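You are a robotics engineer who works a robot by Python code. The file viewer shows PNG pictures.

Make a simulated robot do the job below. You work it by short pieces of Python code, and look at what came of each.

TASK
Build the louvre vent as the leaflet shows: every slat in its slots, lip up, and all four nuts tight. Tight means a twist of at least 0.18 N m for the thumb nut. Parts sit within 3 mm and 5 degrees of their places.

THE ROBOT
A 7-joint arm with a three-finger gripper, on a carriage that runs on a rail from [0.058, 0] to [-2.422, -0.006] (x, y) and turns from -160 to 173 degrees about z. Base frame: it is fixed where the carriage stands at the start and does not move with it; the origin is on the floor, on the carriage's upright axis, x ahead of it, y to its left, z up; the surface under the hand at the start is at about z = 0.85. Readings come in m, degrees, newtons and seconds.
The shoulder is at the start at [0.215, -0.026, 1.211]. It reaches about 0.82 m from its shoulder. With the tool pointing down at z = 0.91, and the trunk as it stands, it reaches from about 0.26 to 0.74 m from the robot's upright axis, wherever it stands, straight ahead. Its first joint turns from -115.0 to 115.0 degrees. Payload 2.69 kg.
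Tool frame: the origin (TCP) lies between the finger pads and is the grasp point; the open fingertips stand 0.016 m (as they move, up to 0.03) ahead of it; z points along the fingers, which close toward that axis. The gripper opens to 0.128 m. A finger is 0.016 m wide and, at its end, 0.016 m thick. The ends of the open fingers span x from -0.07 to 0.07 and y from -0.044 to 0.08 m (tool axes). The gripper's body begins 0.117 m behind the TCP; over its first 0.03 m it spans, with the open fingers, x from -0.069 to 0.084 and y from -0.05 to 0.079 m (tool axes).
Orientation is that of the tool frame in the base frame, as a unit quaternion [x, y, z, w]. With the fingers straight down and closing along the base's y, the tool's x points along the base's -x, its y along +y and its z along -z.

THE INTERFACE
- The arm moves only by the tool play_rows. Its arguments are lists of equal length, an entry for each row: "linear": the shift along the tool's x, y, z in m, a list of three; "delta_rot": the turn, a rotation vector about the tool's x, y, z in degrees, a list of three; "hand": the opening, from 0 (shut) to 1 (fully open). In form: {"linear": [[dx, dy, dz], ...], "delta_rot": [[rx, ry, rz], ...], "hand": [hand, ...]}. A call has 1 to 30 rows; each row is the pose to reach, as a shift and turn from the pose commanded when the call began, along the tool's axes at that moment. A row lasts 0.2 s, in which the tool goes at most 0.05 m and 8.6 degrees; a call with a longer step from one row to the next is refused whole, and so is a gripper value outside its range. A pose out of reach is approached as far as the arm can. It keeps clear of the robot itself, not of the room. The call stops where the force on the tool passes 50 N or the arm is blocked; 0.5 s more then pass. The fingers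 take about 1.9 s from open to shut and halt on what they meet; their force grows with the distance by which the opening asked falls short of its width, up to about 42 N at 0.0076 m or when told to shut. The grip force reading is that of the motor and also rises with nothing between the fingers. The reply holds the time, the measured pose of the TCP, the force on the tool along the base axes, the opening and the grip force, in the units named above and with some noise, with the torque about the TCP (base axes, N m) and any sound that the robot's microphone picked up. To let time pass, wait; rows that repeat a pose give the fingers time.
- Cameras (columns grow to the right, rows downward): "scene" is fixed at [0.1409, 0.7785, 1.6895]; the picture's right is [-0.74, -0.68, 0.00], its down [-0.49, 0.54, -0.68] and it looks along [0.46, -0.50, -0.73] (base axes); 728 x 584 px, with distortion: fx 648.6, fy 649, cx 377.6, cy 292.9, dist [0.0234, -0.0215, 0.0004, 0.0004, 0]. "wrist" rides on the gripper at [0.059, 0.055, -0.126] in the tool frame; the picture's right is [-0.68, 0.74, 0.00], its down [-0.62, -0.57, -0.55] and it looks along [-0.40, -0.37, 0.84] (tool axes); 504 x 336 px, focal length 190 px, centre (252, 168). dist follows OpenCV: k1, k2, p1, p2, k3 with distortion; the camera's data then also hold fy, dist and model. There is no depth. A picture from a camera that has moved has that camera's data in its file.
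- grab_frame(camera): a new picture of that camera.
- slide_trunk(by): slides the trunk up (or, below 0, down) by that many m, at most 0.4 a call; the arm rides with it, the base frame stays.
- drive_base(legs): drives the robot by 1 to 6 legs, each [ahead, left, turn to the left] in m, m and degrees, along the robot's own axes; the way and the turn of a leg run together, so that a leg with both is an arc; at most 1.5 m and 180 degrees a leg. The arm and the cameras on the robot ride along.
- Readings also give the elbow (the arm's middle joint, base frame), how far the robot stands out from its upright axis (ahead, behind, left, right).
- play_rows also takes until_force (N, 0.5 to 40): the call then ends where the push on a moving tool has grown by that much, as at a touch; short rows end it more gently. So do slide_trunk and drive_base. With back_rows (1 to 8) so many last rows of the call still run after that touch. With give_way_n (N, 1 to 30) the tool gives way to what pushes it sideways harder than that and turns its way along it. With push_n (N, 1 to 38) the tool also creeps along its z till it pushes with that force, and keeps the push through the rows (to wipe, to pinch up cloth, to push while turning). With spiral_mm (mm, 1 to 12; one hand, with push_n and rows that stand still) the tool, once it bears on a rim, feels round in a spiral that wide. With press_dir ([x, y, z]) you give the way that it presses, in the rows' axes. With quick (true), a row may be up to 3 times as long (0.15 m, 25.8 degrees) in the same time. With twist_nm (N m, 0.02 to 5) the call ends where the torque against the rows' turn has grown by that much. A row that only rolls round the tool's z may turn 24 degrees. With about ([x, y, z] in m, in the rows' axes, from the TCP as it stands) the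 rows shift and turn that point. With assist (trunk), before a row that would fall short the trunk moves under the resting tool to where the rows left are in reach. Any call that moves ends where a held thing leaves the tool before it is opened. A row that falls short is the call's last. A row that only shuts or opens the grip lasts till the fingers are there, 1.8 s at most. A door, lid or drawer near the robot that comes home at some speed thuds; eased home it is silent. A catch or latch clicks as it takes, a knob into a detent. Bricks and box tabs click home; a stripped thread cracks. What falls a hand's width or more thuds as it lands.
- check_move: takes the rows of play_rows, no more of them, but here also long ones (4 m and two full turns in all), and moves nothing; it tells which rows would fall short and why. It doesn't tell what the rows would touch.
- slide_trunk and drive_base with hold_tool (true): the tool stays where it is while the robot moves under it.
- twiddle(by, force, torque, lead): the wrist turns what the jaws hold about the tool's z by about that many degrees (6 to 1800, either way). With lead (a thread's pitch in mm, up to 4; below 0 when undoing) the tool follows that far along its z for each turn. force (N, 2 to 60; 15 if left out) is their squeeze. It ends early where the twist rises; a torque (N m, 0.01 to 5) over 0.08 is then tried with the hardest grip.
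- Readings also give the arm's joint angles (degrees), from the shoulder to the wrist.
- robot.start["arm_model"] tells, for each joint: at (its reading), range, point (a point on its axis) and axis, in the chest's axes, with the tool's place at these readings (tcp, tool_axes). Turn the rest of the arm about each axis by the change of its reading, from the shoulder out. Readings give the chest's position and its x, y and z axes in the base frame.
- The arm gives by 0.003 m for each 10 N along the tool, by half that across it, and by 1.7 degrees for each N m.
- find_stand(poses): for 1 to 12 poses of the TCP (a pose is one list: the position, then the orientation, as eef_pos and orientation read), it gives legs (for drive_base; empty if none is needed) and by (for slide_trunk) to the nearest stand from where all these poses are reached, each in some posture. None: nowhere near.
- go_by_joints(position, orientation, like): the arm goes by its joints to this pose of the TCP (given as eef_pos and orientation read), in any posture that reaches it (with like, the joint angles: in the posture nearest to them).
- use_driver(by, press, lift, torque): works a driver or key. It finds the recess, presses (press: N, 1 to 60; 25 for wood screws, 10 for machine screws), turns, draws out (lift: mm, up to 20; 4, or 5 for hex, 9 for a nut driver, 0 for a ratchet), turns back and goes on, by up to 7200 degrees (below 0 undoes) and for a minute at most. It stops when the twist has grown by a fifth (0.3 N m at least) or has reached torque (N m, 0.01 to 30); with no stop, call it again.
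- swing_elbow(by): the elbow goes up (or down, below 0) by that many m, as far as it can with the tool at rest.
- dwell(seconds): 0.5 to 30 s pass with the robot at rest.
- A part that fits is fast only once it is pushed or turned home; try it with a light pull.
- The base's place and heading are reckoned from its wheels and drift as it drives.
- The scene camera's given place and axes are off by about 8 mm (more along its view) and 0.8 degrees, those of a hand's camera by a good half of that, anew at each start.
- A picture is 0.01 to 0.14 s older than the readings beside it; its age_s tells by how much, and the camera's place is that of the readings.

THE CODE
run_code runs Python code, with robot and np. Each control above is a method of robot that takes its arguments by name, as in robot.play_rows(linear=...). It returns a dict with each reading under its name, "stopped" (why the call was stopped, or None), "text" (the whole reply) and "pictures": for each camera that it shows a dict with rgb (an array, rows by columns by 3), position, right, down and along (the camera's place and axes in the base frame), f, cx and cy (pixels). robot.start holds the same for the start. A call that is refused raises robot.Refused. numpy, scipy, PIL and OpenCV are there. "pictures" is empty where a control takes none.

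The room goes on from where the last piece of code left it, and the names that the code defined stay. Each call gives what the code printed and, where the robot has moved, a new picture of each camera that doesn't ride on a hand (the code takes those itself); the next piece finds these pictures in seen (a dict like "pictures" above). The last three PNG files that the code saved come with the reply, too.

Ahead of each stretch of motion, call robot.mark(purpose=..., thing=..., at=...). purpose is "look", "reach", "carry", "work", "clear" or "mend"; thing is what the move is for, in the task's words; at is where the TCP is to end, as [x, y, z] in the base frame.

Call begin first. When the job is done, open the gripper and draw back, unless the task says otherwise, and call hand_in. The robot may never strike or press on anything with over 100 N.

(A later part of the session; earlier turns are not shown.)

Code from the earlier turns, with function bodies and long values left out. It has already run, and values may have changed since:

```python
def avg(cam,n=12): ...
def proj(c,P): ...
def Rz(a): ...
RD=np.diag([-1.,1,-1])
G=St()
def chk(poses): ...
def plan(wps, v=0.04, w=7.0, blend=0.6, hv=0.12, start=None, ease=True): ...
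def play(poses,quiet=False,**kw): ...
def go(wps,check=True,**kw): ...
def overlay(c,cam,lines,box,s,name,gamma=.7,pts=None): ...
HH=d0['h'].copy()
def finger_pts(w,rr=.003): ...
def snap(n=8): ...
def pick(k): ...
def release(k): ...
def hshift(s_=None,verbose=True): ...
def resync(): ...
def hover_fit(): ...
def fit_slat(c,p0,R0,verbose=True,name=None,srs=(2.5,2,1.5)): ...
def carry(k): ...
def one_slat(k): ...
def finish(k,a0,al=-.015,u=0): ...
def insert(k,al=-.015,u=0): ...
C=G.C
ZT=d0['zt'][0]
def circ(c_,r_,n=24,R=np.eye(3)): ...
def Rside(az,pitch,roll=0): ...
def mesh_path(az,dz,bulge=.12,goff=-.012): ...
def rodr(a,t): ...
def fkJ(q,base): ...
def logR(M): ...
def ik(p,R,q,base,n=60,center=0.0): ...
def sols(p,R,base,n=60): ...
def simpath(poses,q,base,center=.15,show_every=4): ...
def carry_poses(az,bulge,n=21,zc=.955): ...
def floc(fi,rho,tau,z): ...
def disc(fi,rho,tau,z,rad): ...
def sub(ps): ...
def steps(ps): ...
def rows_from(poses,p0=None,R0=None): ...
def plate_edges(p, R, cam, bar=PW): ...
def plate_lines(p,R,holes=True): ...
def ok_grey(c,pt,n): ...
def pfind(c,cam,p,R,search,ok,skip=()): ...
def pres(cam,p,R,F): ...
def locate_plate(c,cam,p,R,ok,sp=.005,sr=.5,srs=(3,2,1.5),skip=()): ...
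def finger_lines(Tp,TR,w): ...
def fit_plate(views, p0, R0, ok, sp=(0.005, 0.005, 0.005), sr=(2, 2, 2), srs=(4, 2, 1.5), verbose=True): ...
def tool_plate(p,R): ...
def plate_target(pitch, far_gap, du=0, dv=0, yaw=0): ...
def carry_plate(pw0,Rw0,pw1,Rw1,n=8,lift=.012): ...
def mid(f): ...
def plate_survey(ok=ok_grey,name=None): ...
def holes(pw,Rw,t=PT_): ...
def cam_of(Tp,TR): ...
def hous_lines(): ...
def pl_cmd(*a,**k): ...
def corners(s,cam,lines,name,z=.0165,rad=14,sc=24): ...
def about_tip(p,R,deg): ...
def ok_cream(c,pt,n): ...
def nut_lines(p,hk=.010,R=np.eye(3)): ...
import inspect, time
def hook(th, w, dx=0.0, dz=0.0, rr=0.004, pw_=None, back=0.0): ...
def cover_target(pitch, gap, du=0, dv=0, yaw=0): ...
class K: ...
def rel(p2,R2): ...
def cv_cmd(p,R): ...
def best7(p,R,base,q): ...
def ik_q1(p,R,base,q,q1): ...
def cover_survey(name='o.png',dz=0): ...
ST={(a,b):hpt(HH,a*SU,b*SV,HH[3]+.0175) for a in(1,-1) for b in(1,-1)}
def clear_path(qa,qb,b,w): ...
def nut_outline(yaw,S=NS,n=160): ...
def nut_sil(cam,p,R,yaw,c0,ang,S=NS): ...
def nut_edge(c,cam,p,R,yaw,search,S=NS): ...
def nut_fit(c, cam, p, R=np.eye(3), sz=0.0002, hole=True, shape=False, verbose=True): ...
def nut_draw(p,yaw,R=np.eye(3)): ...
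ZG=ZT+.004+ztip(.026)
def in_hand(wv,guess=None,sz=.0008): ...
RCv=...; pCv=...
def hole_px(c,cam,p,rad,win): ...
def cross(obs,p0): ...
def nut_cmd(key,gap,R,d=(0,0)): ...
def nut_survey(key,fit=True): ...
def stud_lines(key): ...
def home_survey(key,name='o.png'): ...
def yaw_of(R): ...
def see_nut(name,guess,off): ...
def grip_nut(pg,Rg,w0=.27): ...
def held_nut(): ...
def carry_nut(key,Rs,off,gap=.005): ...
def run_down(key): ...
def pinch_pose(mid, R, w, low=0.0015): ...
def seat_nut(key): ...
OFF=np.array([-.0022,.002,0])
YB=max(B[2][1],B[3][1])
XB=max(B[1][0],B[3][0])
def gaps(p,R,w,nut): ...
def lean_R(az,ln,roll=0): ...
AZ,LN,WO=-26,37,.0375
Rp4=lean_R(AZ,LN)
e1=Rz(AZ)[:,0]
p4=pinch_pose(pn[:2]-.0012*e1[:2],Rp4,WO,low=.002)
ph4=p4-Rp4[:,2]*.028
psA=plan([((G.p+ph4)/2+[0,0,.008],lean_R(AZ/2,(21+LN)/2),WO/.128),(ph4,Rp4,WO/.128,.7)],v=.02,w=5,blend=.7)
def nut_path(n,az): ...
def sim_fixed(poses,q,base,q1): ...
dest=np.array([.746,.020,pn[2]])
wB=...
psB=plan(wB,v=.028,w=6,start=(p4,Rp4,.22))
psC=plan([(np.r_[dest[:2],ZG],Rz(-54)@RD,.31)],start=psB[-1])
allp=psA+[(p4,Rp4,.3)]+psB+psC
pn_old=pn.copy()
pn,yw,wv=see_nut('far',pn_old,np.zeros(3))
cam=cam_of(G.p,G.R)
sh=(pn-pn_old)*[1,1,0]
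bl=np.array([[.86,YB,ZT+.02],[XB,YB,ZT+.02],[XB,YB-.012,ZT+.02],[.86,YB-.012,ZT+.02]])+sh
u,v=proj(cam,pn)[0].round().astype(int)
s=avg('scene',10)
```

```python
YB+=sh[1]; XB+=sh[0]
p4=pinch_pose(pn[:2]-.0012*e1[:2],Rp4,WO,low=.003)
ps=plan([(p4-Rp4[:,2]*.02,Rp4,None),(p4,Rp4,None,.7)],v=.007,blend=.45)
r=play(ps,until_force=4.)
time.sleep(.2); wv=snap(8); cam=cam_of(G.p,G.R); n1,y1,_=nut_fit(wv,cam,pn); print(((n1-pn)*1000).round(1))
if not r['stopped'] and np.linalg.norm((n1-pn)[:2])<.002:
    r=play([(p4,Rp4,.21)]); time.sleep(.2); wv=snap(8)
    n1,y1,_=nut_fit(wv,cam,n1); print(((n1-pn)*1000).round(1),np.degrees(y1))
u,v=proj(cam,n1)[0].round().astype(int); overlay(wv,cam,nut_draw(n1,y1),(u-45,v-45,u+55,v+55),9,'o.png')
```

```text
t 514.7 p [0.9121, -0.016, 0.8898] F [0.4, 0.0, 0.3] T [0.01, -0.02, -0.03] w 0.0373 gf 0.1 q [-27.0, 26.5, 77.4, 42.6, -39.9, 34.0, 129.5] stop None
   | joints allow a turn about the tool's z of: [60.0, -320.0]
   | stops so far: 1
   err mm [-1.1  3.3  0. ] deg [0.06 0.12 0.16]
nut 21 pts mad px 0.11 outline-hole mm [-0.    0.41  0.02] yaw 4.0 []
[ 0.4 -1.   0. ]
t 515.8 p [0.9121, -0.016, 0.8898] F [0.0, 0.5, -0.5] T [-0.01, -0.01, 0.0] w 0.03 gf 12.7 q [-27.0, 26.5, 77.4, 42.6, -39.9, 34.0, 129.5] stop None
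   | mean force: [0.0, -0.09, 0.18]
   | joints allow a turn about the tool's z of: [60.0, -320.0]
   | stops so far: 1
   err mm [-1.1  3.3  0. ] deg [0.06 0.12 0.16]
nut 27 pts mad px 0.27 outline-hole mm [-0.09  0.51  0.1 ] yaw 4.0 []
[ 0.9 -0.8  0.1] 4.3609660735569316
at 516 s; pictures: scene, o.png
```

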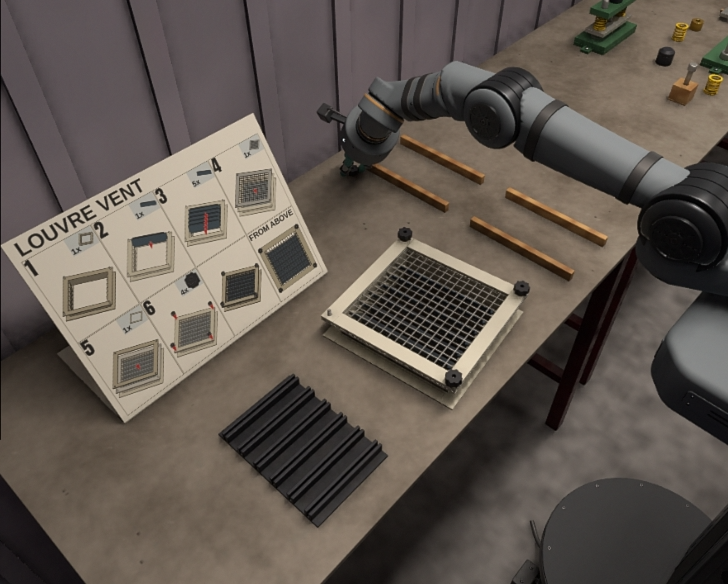

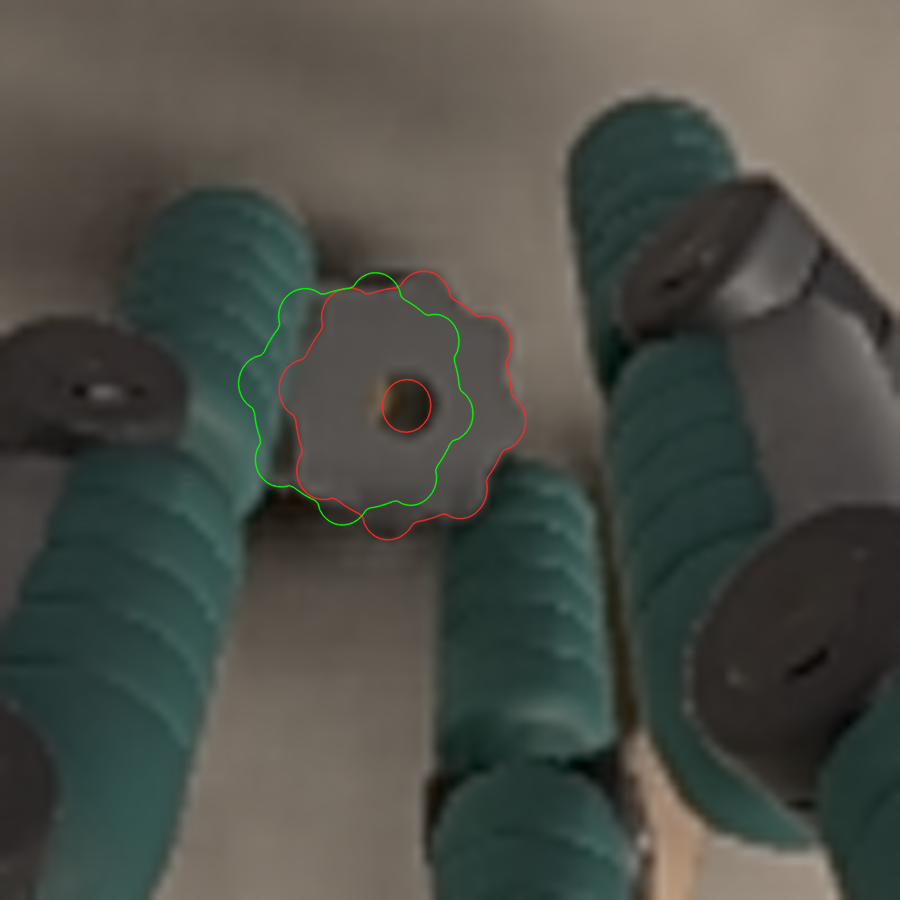

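```python
pn=n1.copy()
def nut_path(n,az): R=lean_R(az,LN); return np.array(n)+R@(Rp4.T@(p4-pn)),R,.21
dest=np.array([.746,.020,pn[2]])
wB=[nut_path(pn+[0,.010,.006],AZ+3),nut_path(pn+[0,.030,.008],10),nut_path(pn+[-.02,.042,.008],32),nut_path(dest+[.01,0,.008],36),nut_path(dest+[0,0,.003],36)+(.4,)]
psB=plan(wB,v=.028,w=6); t=chk(psB); print(len(psB),t); assert 'every row' in t
robot.mark(purpose='carry',thing='thumb nut',at=nut_path(dest,36)[0].round(4).tolist())
r=play(psB)
if not r['stopped']:
    p1=G.p.copy(); r=play([(p1-[0,0,z],G.R,G.hand) for z in(.001,.002,.003,.004,.005)],until_force=2.)
time.sleep(.2); wv=snap(8); cam=cam_of(G.p,G.R); s=avg('scene',8)
ne=G.p+G.R@(Rp4.T@(pn-p4)); n1,y1,_=nut_fit(wv,cam,ne); print(ne,((n1-ne)*1000).round(1))
u,v=proj(cam,n1)[0].round().astype(int); overlay(wv,cam,nut_draw(n1,y1),(u-45,v-45,u+55,v+55),9,'o.png')
```

```text
17 every row is in reach
t 519.6 p [0.7423, 0.0165, 0.8927] F [0.9, -0.3, 0.4] T [0.0, 0.02, 0.02] w 0.03 gf 12.6 q [75.8, -86.4, 65.7, 69.4, 50.1, 22.0, 8.1] stop None
   | joints allow a turn about the tool's z of: [240.0, -200.0]
   | stops so far: 1
   err mm [ 1.8  0.1 -0.1] deg [-0.22 -0.02 -0.01]
t 521.3 p [0.742, 0.0189, 0.89] F [0.1, -0.8, 1.2] T [0.0, -0.01, 0.01] w 0.03 gf 12.2 q [76.2, -86.9, 66.3, 69.1, 50.7, 21.8, 7.8] stop stopped in row 5: the force on the tool changed by as much as was asked; the commanded pose now lies on the row's line, as far along as the tool got
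   | joints allow a turn about the tool's z of: [240.0, -200.0]
   | stops so far: 1
   | stopped in row 5: the force on the tool changed by as much as was asked; the commanded pose now lies on the row's line, as far along as the tool got
   err mm [1.5 2.5 2.2] deg [-0.22 -0.02 -0.01]
nut 42 pts mad px 0.17 outline-hole mm [-0.5   0.26  0.03] yaw 21.0 []
[0.7475 0.0225 0.8683] [-0.2  0.   0. ]
at 521 s; pictures: scene, o.png
```

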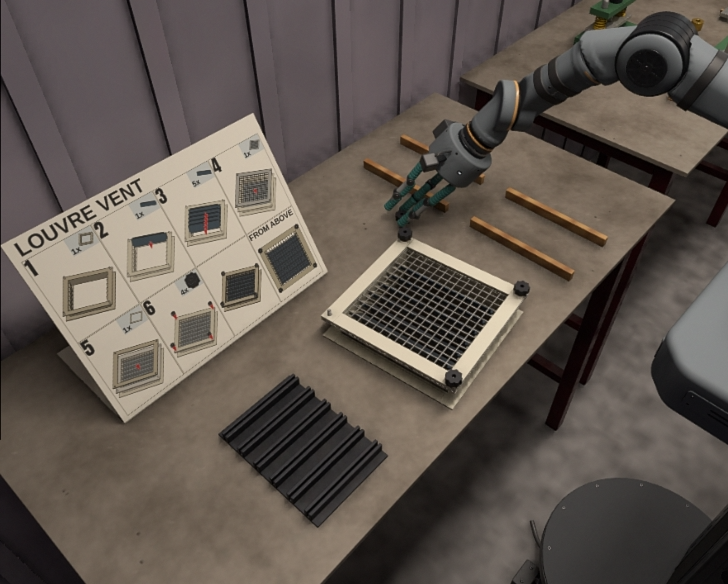

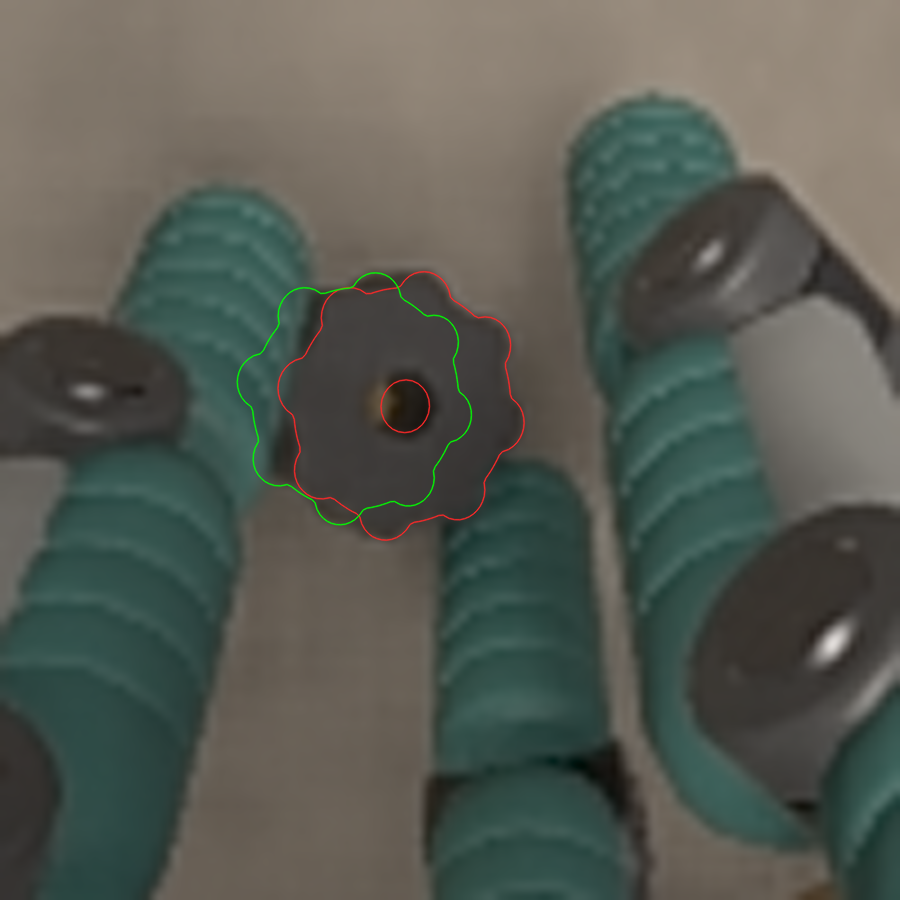

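```python
nn=n1.copy(); WO=.042; e1=Rz(36)[:2,0]; rr_=WO/2+.008
def upright(f):
    R=lean_R(36,LN*(1-f)); return pinch_pose(nn[:2]-e1*(.002+(rr_/2-.002)*f**1.5),R,WO,low=.0035+.002*np.sin(np.pi*f)+.0003*f),R,WO/.128
fs=[(1-np.cos(np.pi*k/9))/2 for k in range(1,10)]
ps=[(G.p.copy(),G.R,WO/.128)]+[upright(f) for f in fs]
print([(round(float(gaps(p,R,WO,nn)[0]),4),round(float((finger_pts(WO,.004)@R.T+p)[:,2].min()-ZT),4)) for p,R,h in ps]); print(ps[-1][0],ZG)
t=chk(ps); print(t); assert 'every row' in t
robot.mark(purpose='reach',thing='thumb nut',at=ps[-1][0].round(4).tolist())
r=play(ps); pn,yw,wv=see_nut('far',nn,np.zeros(3))
```

```text
[(0.0042, 0.0024), (0.0043, 0.0037), (0.0044, 0.0043), (0.0046, 0.005), (0.0049, 0.0056), (0.0054, 0.0056), (0.0062, 0.0051), (0.0071, 0.0045), (0.0078, 0.004), (0.0081, 0.0038)]
[0.7473 0.0225 0.8855] 0.8851285951458525
every row is in reach
t 524.0 p [0.7459, 0.0215, 0.8853] F [-0.7, -0.5, -0.6] T [0.03, -0.01, 0.02] w 0.0419 gf 0.0 q [16.2, -25.9, 64.5, 58.7, -17.8, 66.6, 43.7] stop None
   | joints allow a turn about the tool's z of: [130.0, -210.0]
   | stops so far: 1
   err mm [-1.4 -1.  -0.2] deg [ 0.31 -0.16 -0.  ]
nut 44 pts mad px 0.17 outline-hole mm [-0.09 -0.05  0.03] yaw 21.0 []
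far [0.749  0.0229 0.8684] offset mm [-1.6 -0.5 -0. ]
at 524 s; pictures: scene, o.png
```

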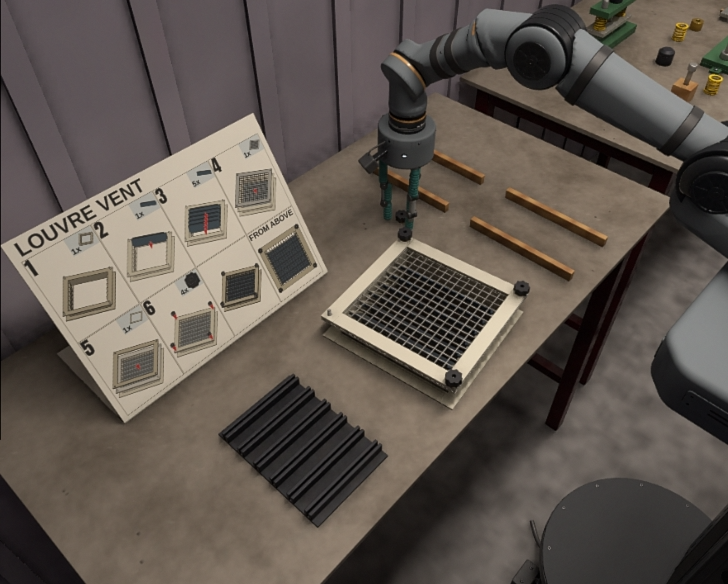

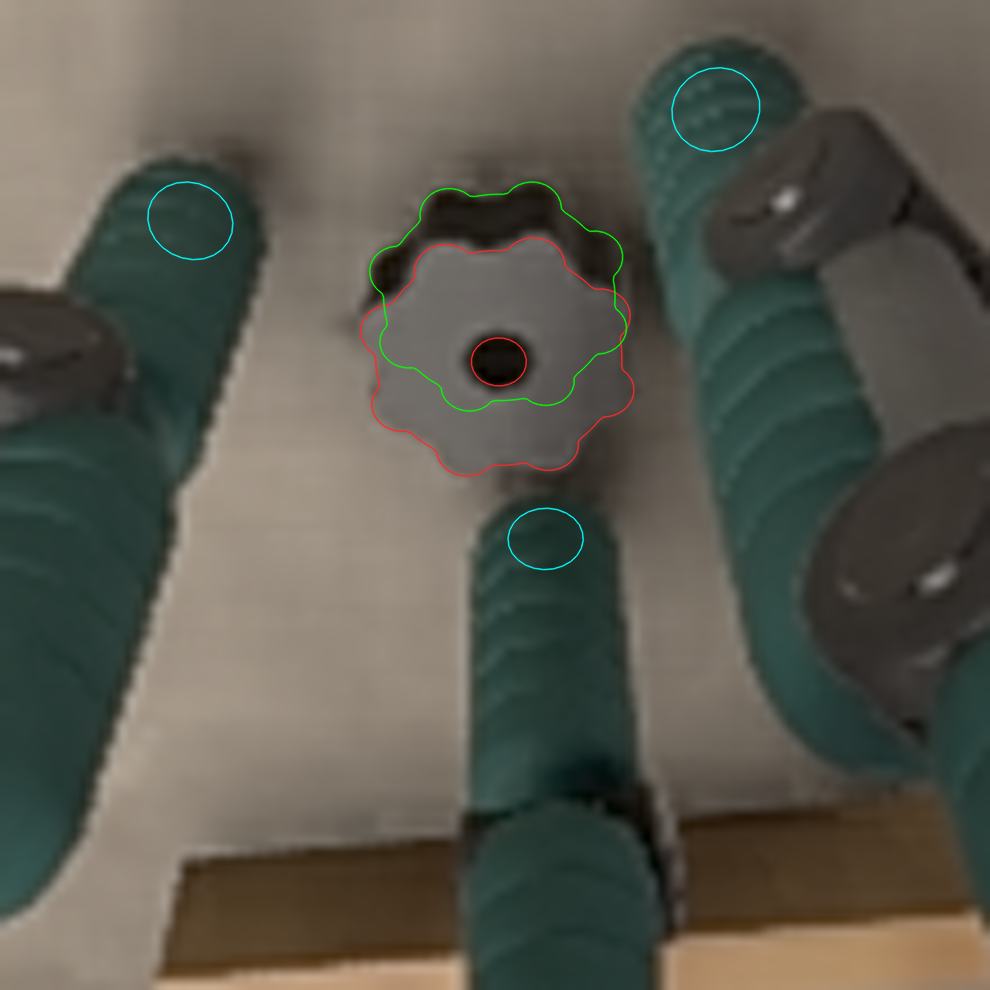

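```python
pg=np.r_[pn[:2],G.p[2]-.0004]
r=play([(pg,G.R,.28),(pg,G.R,.155)]); nh,yh=held_nut()
if .022<r['grip_width']<.028:
    key=(1,1); Rs=Rz(-12)@RD; G.op=np.array([-.002,.0015,0]); G.oR=np.eye(3)
    r=carry_nut(key,Rs,G.op); Tp,TR,wv,s,cam=nut_survey(key)
```

```text
t 525.1 p [0.7473, 0.0221, 0.8846] F [0.0, 0.7, 0.6] T [0.0, -0.04, 0.02] w 0.0242 gf 19.5 q [15.8, -25.4, 64.8, 57.9, -18.0, 67.0, 43.6] stop None
   | joints allow a turn about the tool's z of: [130.0, -210.0]
   | stops so far: 1
   err mm [-1.7 -0.8 -0.5] deg [ 0.2 -0.1 -0. ]
nut 27 pts mad px 0.14 outline-hole mm [ 0.06  0.26 -0.32] yaw 26.0 []
in hand [-0.0003 -0.0002  0.0168] -> [-0.0001  0.0001  0.0162]
t 528.3 p [0.6447, 0.3146, 0.9506] F [0.7, -0.2, 0.5] T [0.03, 0.02, -0.02] w 0.0242 gf 20.2 q [-2.9, -38.1, 57.7, 57.0, -21.1, 76.7, 29.7] stop None
   | joints allow a turn about the tool's z of: [140.0, -200.0]
   | stops so far: 1
   err mm [-2.2 -2.7 -0.9] deg [ 0.57 -0.06  0.07]
edges [(0, 28, np.float64(0.0)), (1, 109, np.float64(-0.01)), (3, 62, np.float64(0.11)), (5, 96, np.float64(0.02)), (7, 62, np.float64(-0.11))]
true-cmd mm [-2.5 -2.8 -1.1] [ 0.47 -0.09  0.  ]
nut bottom - stud tip [-0.4 -4.   3.9] lean [0.09 0.47]
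at 528 s; pictures: scene, h.png, o.png
```

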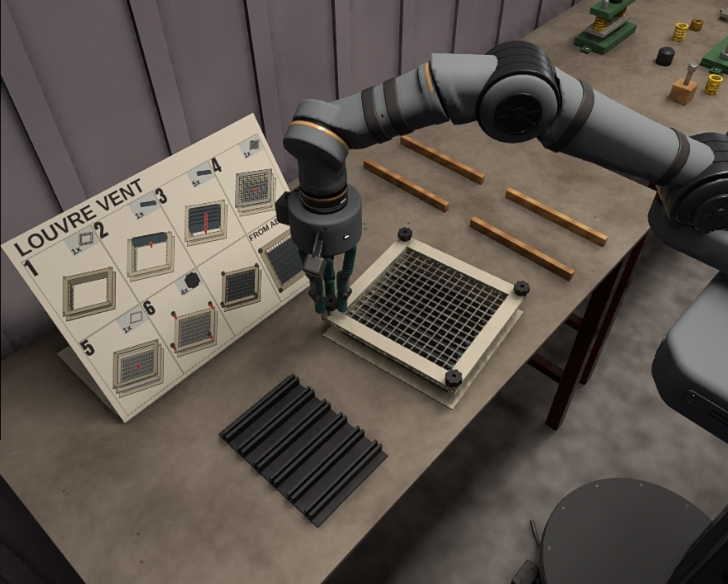

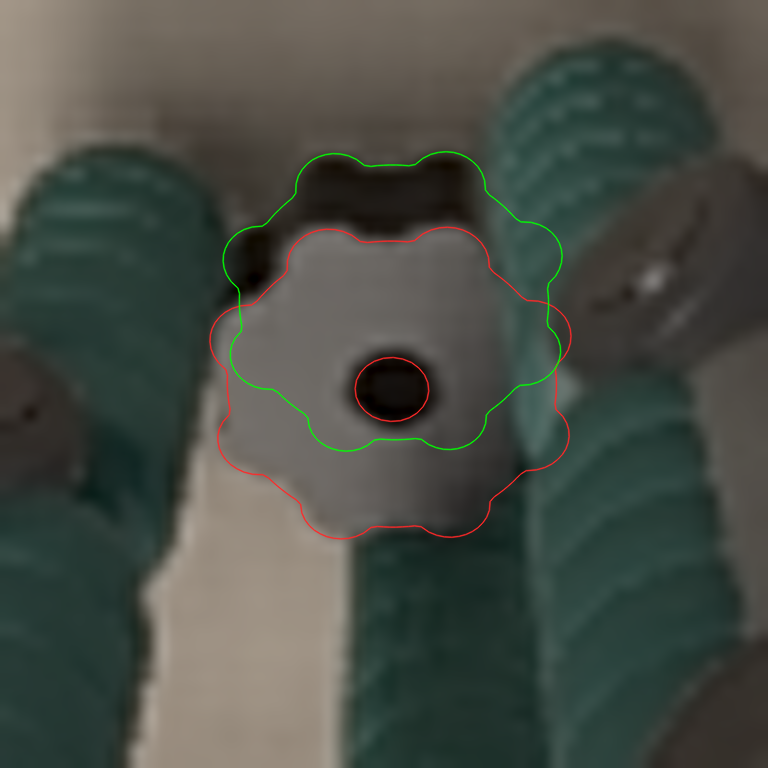

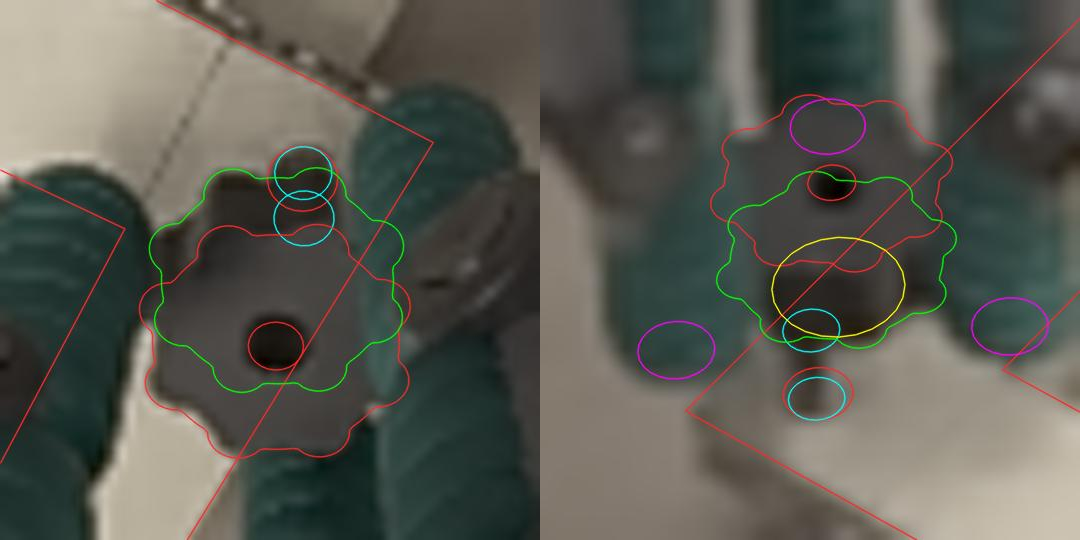

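```python
p1,R1=nut_cmd(key,.0016,Rs); print(((p1-G.p)*1000).round(1))
r=go([(p1,R1,None)],v=.003,blend=.4,until_force=3)
Tp,TR,wv,s,cam=nut_survey(key)
p1,R1=nut_cmd(key,.0003,G.oR@G.R); d=p1-G.p; print('step',(d*1000).round(1))
if np.linalg.norm(d[:2])<.0012 and not r['stopped']:
    if np.linalg.norm(d[:2])<.0004: p1[:2]=G.p[:2]
    r=play([(p1-[0,0,z],G.R,G.hand) for z in(0,.0008,.0018,.003,.004,.005,.006,.007,.008)],until_force=4.5)
    Tp,TR,wv,s,cam=nut_survey(key)
```

```text
[ 0.4  4.2 -2.3]
t 529.1 p [0.6463, 0.3181, 0.9504] F [0.5, 0.3, -0.1] T [-0.01, 0.0, 0.0] w 0.0242 gf 19.8 q [-4.6, -36.5, 58.6, 55.3, -22.3, 78.3, 29.5] stop None
   | joints allow a turn about the tool's z of: [140.0, -200.0]
   | stops so far: 1
   err mm [-1.  -3.4  1.2] deg [ 0.24 -0.07  0.07]
edges [(0, 22, np.float64(-0.01)), (1, 112, np.float64(-0.01)), (3, 63, np.float64(0.07)), (5, 96, np.float64(0.04)), (7, 62, np.float64(-0.09))]
true-cmd mm [-1.7 -3.3  0.1] [ 0.17 -0.14  0.03]
nut bottom - stud tip [ 0.8 -0.7  2.8] lean [ 0.04 -0.3 ]
step [-0.8  0.7 -2.5]
t 530.7 p [0.6462, 0.32, 0.9464] F [1.3, -0.1, 0.9] T [-0.06, -0.01, -0.05] w 0.0242 gf 19.5 q [-4.5, -36.7, 58.9, 55.5, -22.1, 77.7, 29.9] stop stopped in row 5: the force on the tool changed by as much as was asked; the commanded pose now lies on the row's line, as far along as the tool got
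   | joints allow a turn about the tool's z of: [140.0, -200.0]
   | stops so far: 1
   | stopped in row 5: the force on the tool changed by as much as was asked; the commanded pose now lies on the row's line, as far along as the tool got
   err mm [-0.3 -2.2  7.7] deg [ 0.24 -0.07  0.07]
edges [(0, 31, np.float64(0.01)), (1, 110, np.float64(0.0)), (3, 62, np.float64(0.07)), (5, 91, np.float64(0.05)), (7, 62, np.float64(-0.1))]
true-cmd mm [-1.3 -0.6 -0.1] [ 0.02 -0.13 -0.06]
nut bottom - stud tip [ 0.1  0.5 -0.2] lean [ 0.1  -0.21]
at 531 s; pictures: scene, o.png
```

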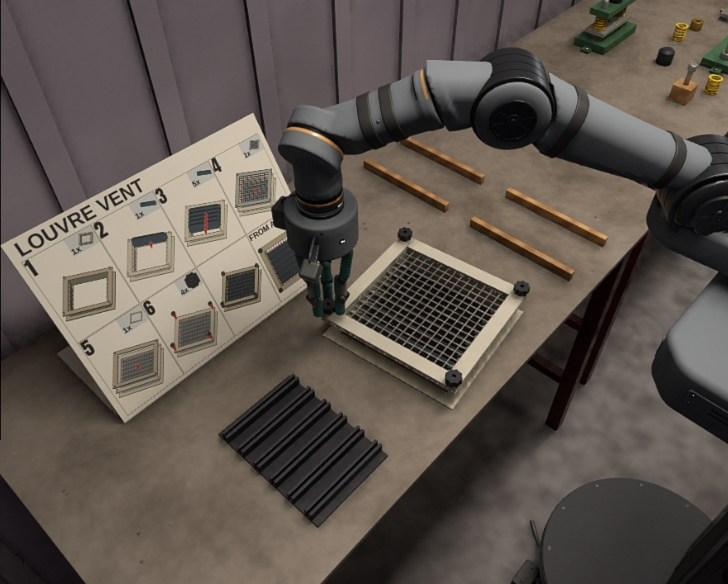

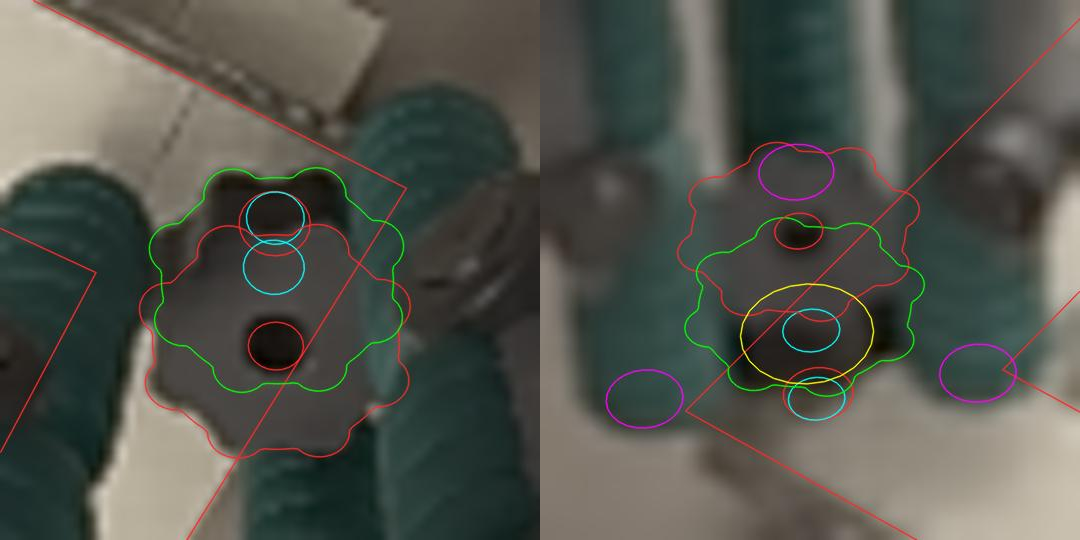

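```python
p2,R2=fit_plate([(s,C['S'],.5)],pCv,RCv,ok_cream,sp=(.003,.003,.0002),sr=(.02,.02,1),srs=(3,1.5)); e=holes(p2,R2)
pCv,RCv=p2,R2
Tp,TR,wv,s,cam=nut_survey(key)
d=-(Tp+TR@(nh+[0,0,.0163])-ST[key])*[1,1,0]; print(d)
p1=G.p+d
r=play([(p1+[0,0,.0006],G.R,G.hand)]+[(p1-[0,0,z],G.R,G.hand) for z in(0,.001,.002,.003,.004,.005,.006,.007,.008)],until_force=4.5)
Tp,TR,wv,s,cam=nut_survey(key)
```

```text
edges [(0, 32, 0.03), (1, 56, 0.0), (2, 47, -0.07), (3, 51, -0.03), (4, 40, 0.04), (5, 53, 0.1), (6, 43, 0.04), (7, 49, -0.08)]
  hole ++ [-0.3 -0.3  3.6]
  hole +- [-0.  -0.3  3.5]
  hole -+ [-0.3 -0.6  3.6]
  hole -- [-0.  -0.6  3.5]
edges [(0, 31, np.float64(0.01)), (1, 110, np.float64(0.0)), (3, 63, np.float64(0.08)), (5, 93, np.float64(0.04)), (7, 62, np.float64(-0.09))]
true-cmd mm [-1.8 -0.5 -0.3] [-0.   -0.12 -0.02]
nut bottom - stud tip [-0.3  0.6 -0.4] lean [ 0.09 -0.23]
[ 0.0003 -0.0006  0.    ]
t 532.3 p [0.6459, 0.3181, 0.945] F [2.0, -1.6, -0.7] T [-0.06, -0.05, -0.03] w 0.0242 gf 19.6 q [-4.5, -36.9, 58.9, 55.7, -22.2, 77.4, 30.2] stop stopped in row 6: the force on the tool changed by as much as was asked; the commanded pose now lies on the row's line, as far along as the tool got
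   | joints allow a turn about the tool's z of: [140.0, -200.0]
   | stops so far: 1
   | stopped in row 6: the force on the tool changed by as much as was asked; the commanded pose now lies on the row's line, as far along as the tool got
   err mm [-0.6 -1.3  6.6] deg [-0.13 -0.1   0.  ]
edges [(0, 31, np.float64(-0.01)), (1, 111, np.float64(-0.01)), (3, 63, np.float64(0.09)), (5, 91, np.float64(0.0)), (7, 62, np.float64(-0.1))]
true-cmd mm [-1.5  1.2  0.1] [ 0.   -0.09 -0.02]
nut bottom - stud tip [-0.4  0.3 -1.3] lean [ 0.17 -0.35]
at 532 s; pictures: scene, o.png
```

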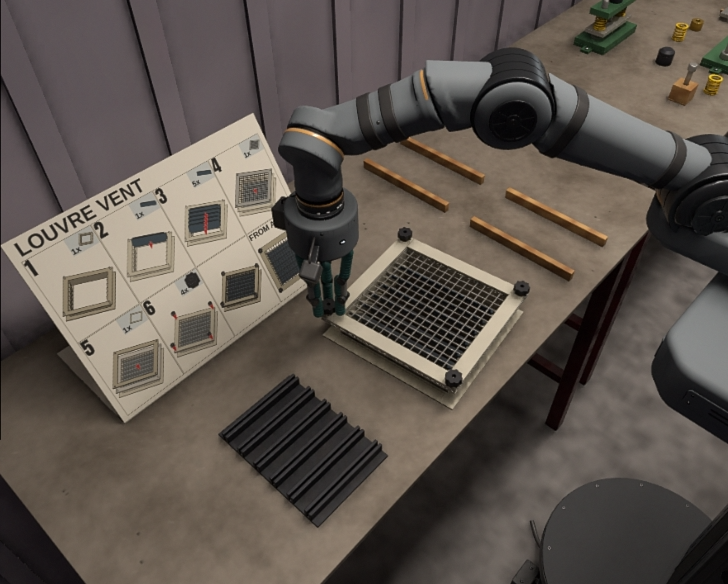

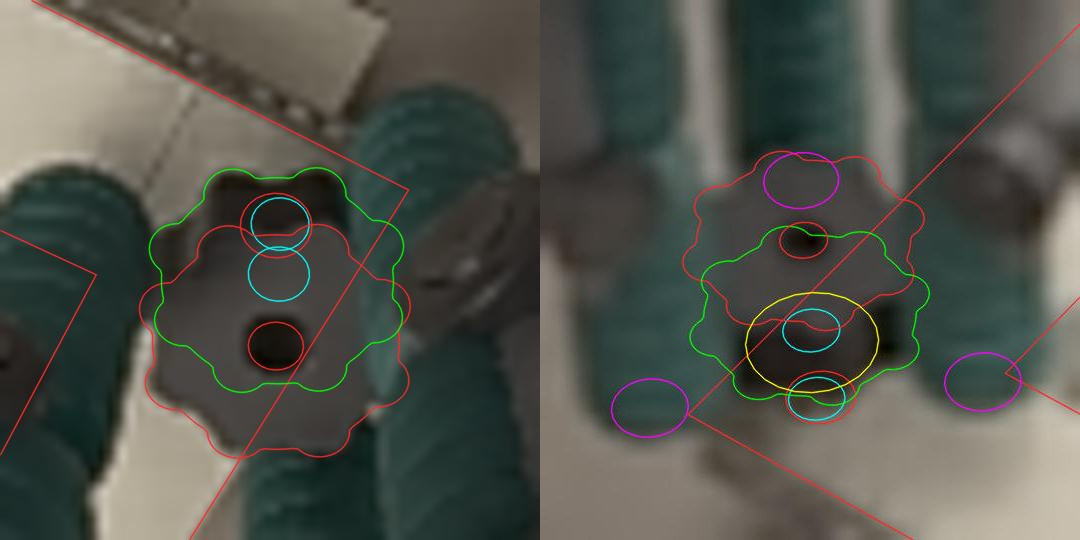

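```python
p1=G.p+[.0006,-.0005,0]
r=play([(p1-[0,0,z],G.R,G.hand) for z in(0,.001,.002,.003,.004,.005,.006,.007)],until_force=5.)
Tp,TR,wv,s,cam=nut_survey(key)
```

```text
t 534.3 p [0.6462, 0.318, 0.94] F [1.1, -1.1, -0.1] T [-0.04, 0.0, -0.02] w 0.0242 gf 19.4 q [-4.4, -36.9, 59.4, 55.7, -21.8, 76.8, 30.2] stop stopped in row 7: the force on the tool changed by as much as was asked; the commanded pose now lies on the row's line, as far along as the tool got
   | joints allow a turn about the tool's z of: [140.0, -200.0]
   | stops so far: 1
   | stopped in row 7: the force on the tool changed by as much as was asked; the commanded pose now lies on the row's line, as far along as the tool got
   err mm [-0.3  0.4  2. ] deg [ 0.01  0.11 -0.  ]
edges [(0, 33, np.float64(-0.0)), (1, 109, np.float64(0.02)), (3, 62, np.float64(0.08)), (5, 92, np.float64(-0.01)), (7, 63, np.float64(-0.08))]
true-cmd mm [-1.5  0.9  1.1] [ 0.15 -0.07 -0.08]
nut bottom - stud tip [-0.1 -0.  -5.4] lean [ 0.04 -0.19]
at 534 s; pictures: scene, o.png
```

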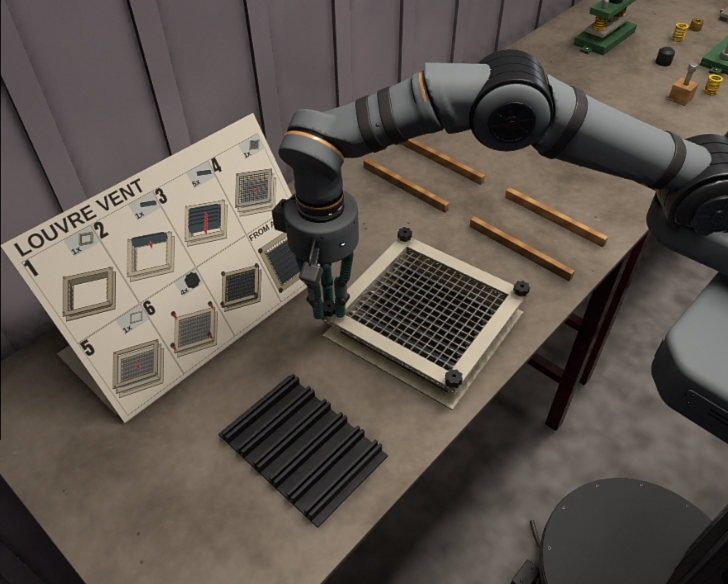

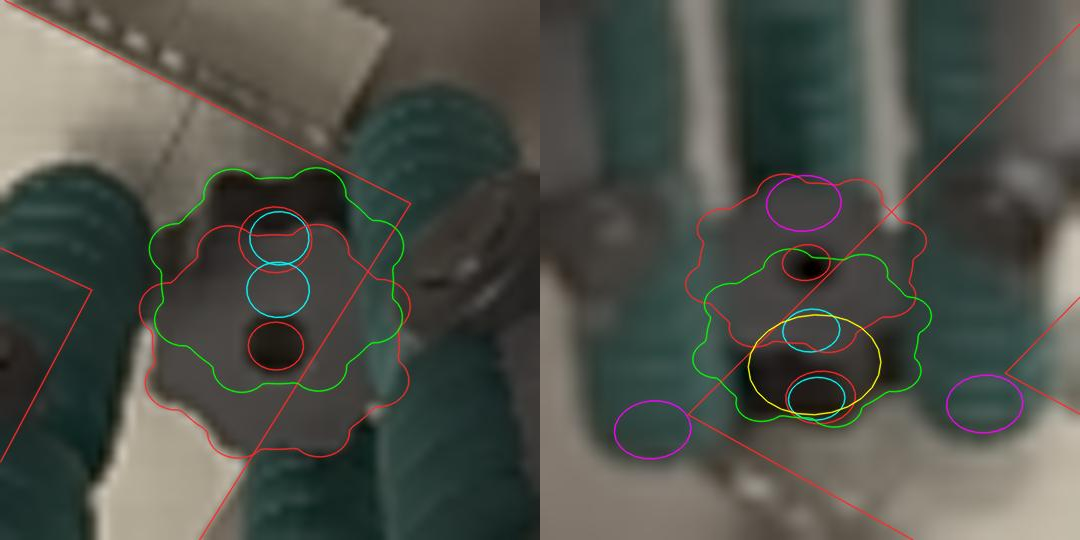

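```python
Tp,TR,wv,s,cam=run_down(key)
```

```text
['time_s: 603.0', 'eef_pos: [0.6454, 0.3182, 0.9368]', 'mean force: [0.18, -0.01, 0.11]', 'grip_width: 0.0371', 'joint angles: [-32.1, -0.3, 53.3, 70.1, -17.5, 66.2, 144.9]', 'fingers rolled: 1200.0', 'strokes: 8'] 1200.0
['time_s: 642.2', 'eef_pos: [0.6451, 0.3192, 0.9357]', 'mean force: [0.1, 0.16, -0.02]', 'grip_width: 0.0359', 'joint angles: [-21.0, -15.3, 54.9, 67.0, -18.8, 68.7, 14.0]', 'fingers rolled: 285.0', 'strokes: 5', 'stopped: the twist at the wrist rose to the torque asked for'] 1485.0
edges [(0, 13, np.float64(0.0)), (1, 77, np.float64(-0.03)), (3, 58, np.float64(0.1)), (5, 82, np.float64(0.04)), (7, 62, np.float64(-0.11))]
true-cmd mm [-0.2 -0.7 -0.1] [-0.09 -0.07 -0.09]
nut 61 pts mad px 0.17 outline-hole mm [ 0.14 -0.06 -1.41] yaw 42.0 []
tool - stud xy [-0.  -0.3] tips above cover 2.7 nut above home (wrist ray) [-0. -0.  1.] yaw 42.0
at 642 s; pictures: scene, o.png
```

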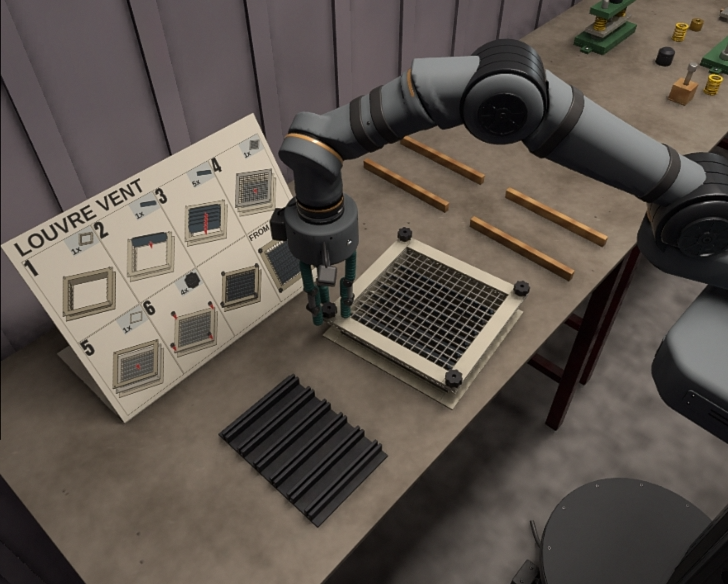

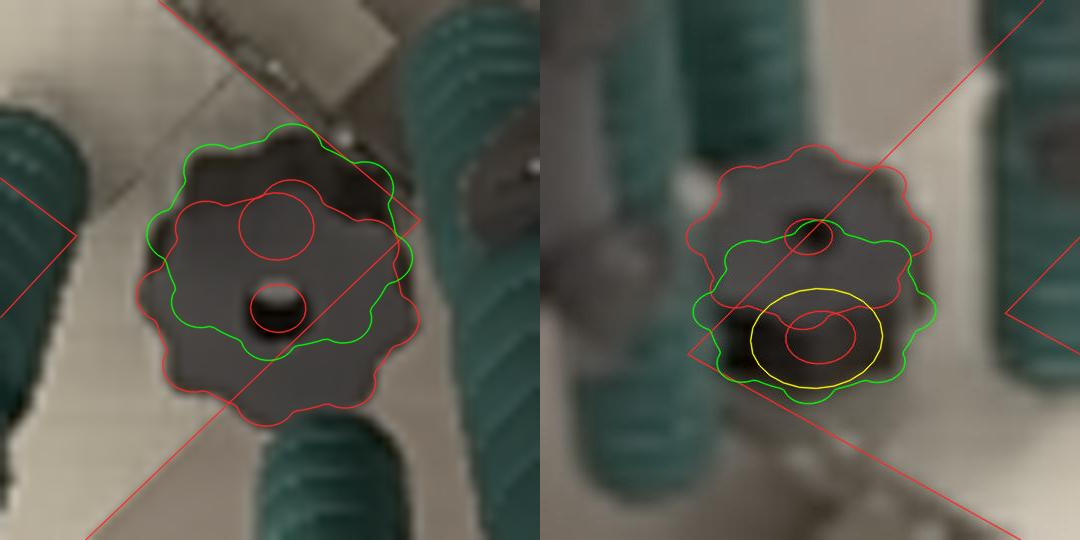

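```python
p0_=G.p.copy(); R0_=Rz(yaw_of(G.R))@RD; pe=np.array([.56,.09,1.09])
robot.mark(purpose='clear',thing='louvre vent',at=pe.tolist())
r=go([(p0_+[0,0,.035],R0_,.34,.6),(p0_*.7+pe*.3+[0,0,.04],R0_,.7),(pe,R0_,1.)],v=.04,blend=.7)
time.sleep(.3); wv=snap(8); s=avg('scene',16)
p2,R2=fit_plate([(s,C['S'],.5)],pCv,RCv,ok_cream,sp=(.003,.003,.002),sr=(.5,.5,1),srs=(3,1.5)); e=holes(p2,R2)
for k_ in ST:
    top=np.r_[ST[k_][:2],HH[3]+.0066+.0163]; uv=hole_px(s,C['S'],top,2,2); print(k_,'nut hole px off home',(uv-proj(C['S'],top)[0]).round(2))
overlay(s,C['S'],[],(300,205,560,425),4,'o.png',.75); overlay(wv,cam_of(G.p,G.R),[],(0,0,504,336),2.2,'w.png',.7)
overlay(s,C['S'],[],(0,105,335,430),3,'c.png',.9)
```

```text
t 644.8 p [0.5616, 0.0908, 1.0921] F [1.0, -0.1, -0.4] T [0.0, -0.01, 0.0] w 0.1277 gf 0.1 q [-0.8, -18.7, 9.7, 108.1, -20.3, 72.7, -4.3] stop None
   | joints allow a turn about the tool's z of: [190.0, -170.0]
   | stops so far: 1
   err mm [1.6 0.8 2.1] deg [ 0.01 -0.34  0.34]
edges [(0, 40, 0.0), (1, 58, -0.05), (2, 46, -0.03), (3, 52, 0.01), (4, 41, -0.01), (5, 53, 0.06), (6, 43, 0.05), (7, 49, -0.04)]
  hole ++ [-0.8  0.6  4.5]
  hole +- [-0.3  0.6  4. ]
  hole -+ [-0.8  0.1  4.7]
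  hole -- [-0.3  0.1  4.2]
(1, 1) nut hole px off home [ 0.25 -0.36]
(1, -1) nut hole px off home [ 0.   -0.17]
(-1, 1) nut hole px off home [ 0.45 -0.53]
(-1, -1) nut hole px off home [ 0.22 -0.39]
at 645 s; pictures: scene, o.png, w.png, c.png
```

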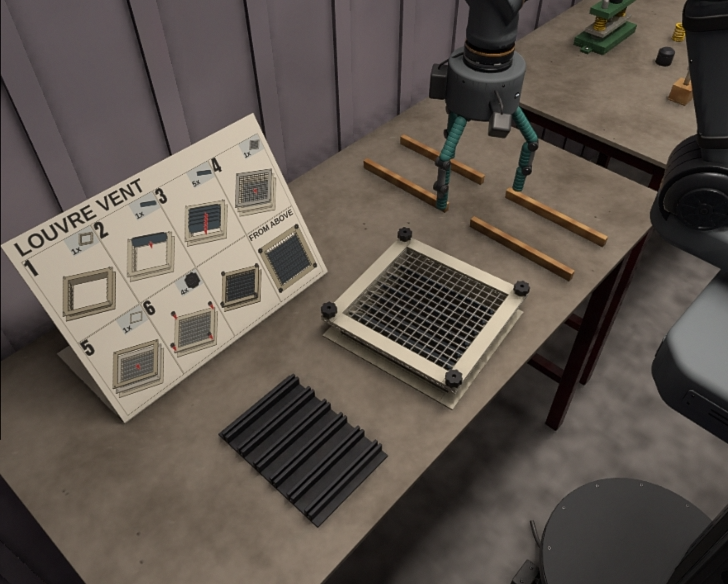

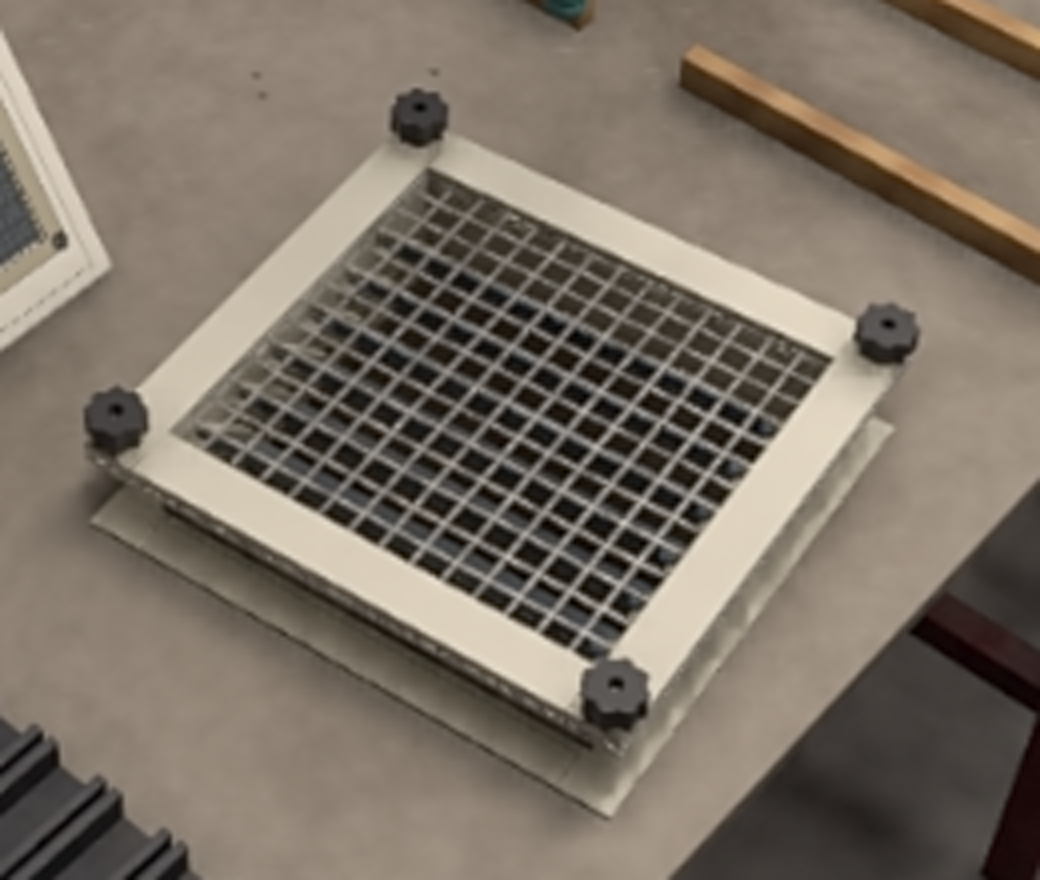

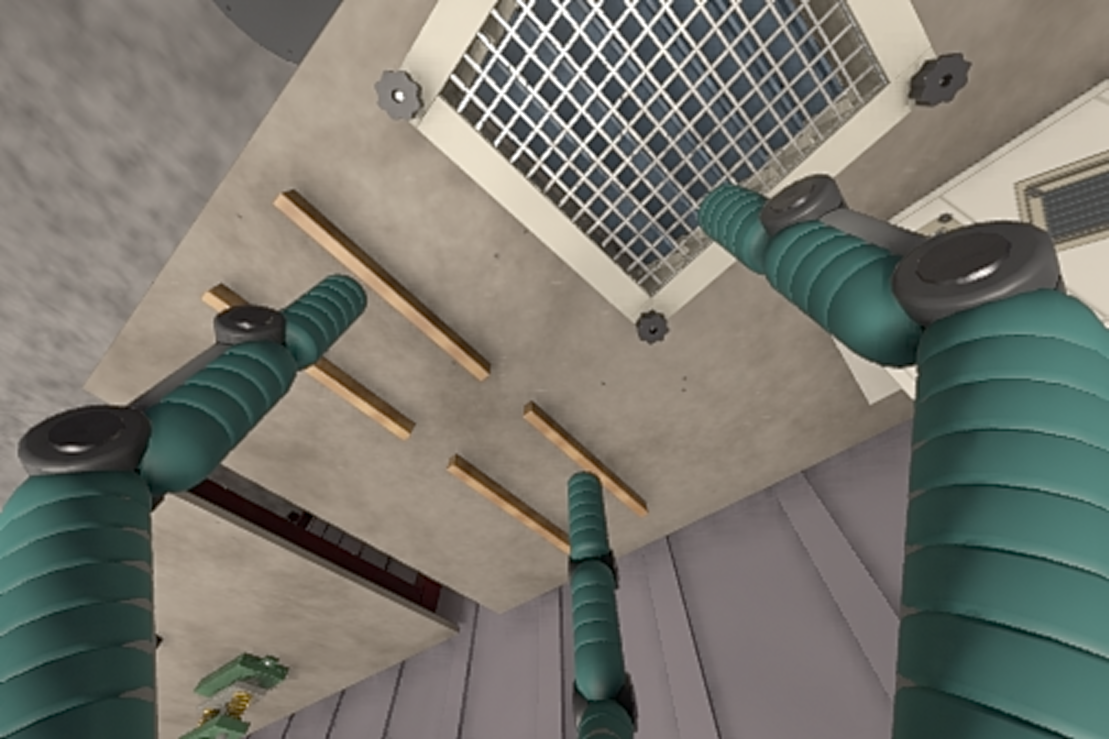

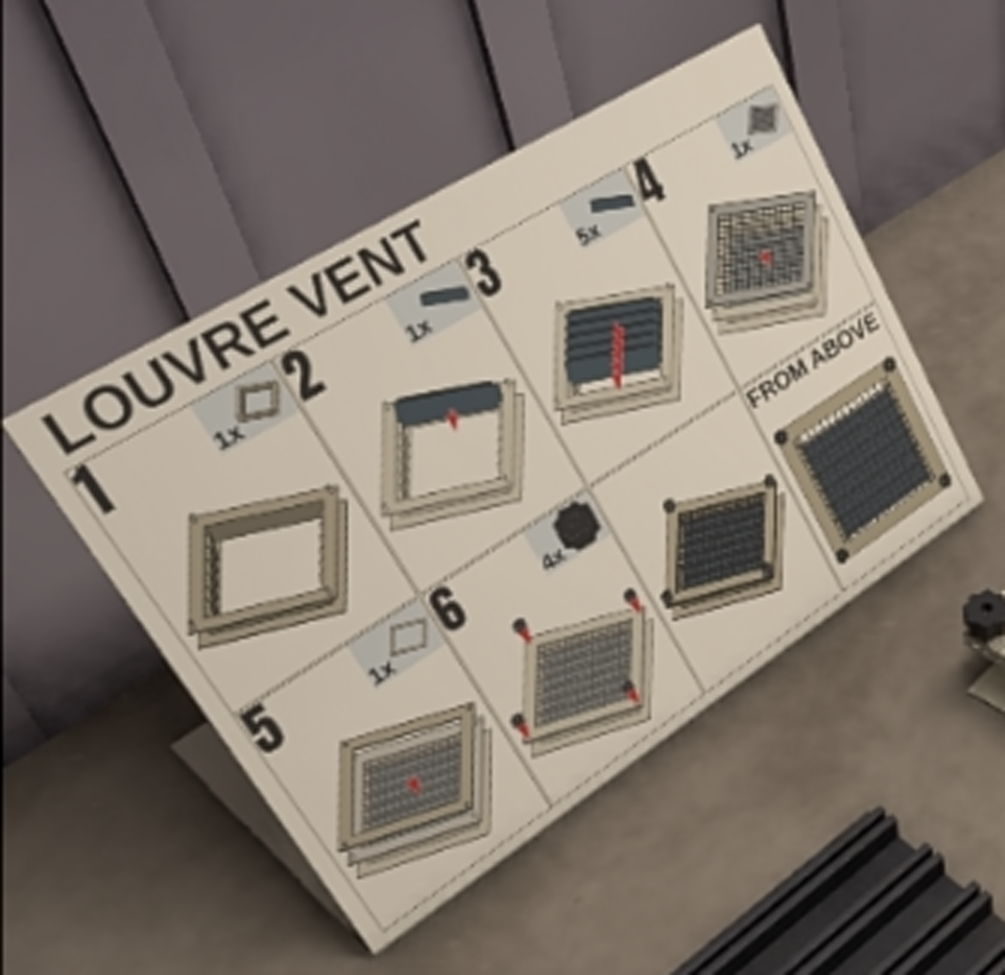

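Request:
hand_in()

```text
Handed in.
```

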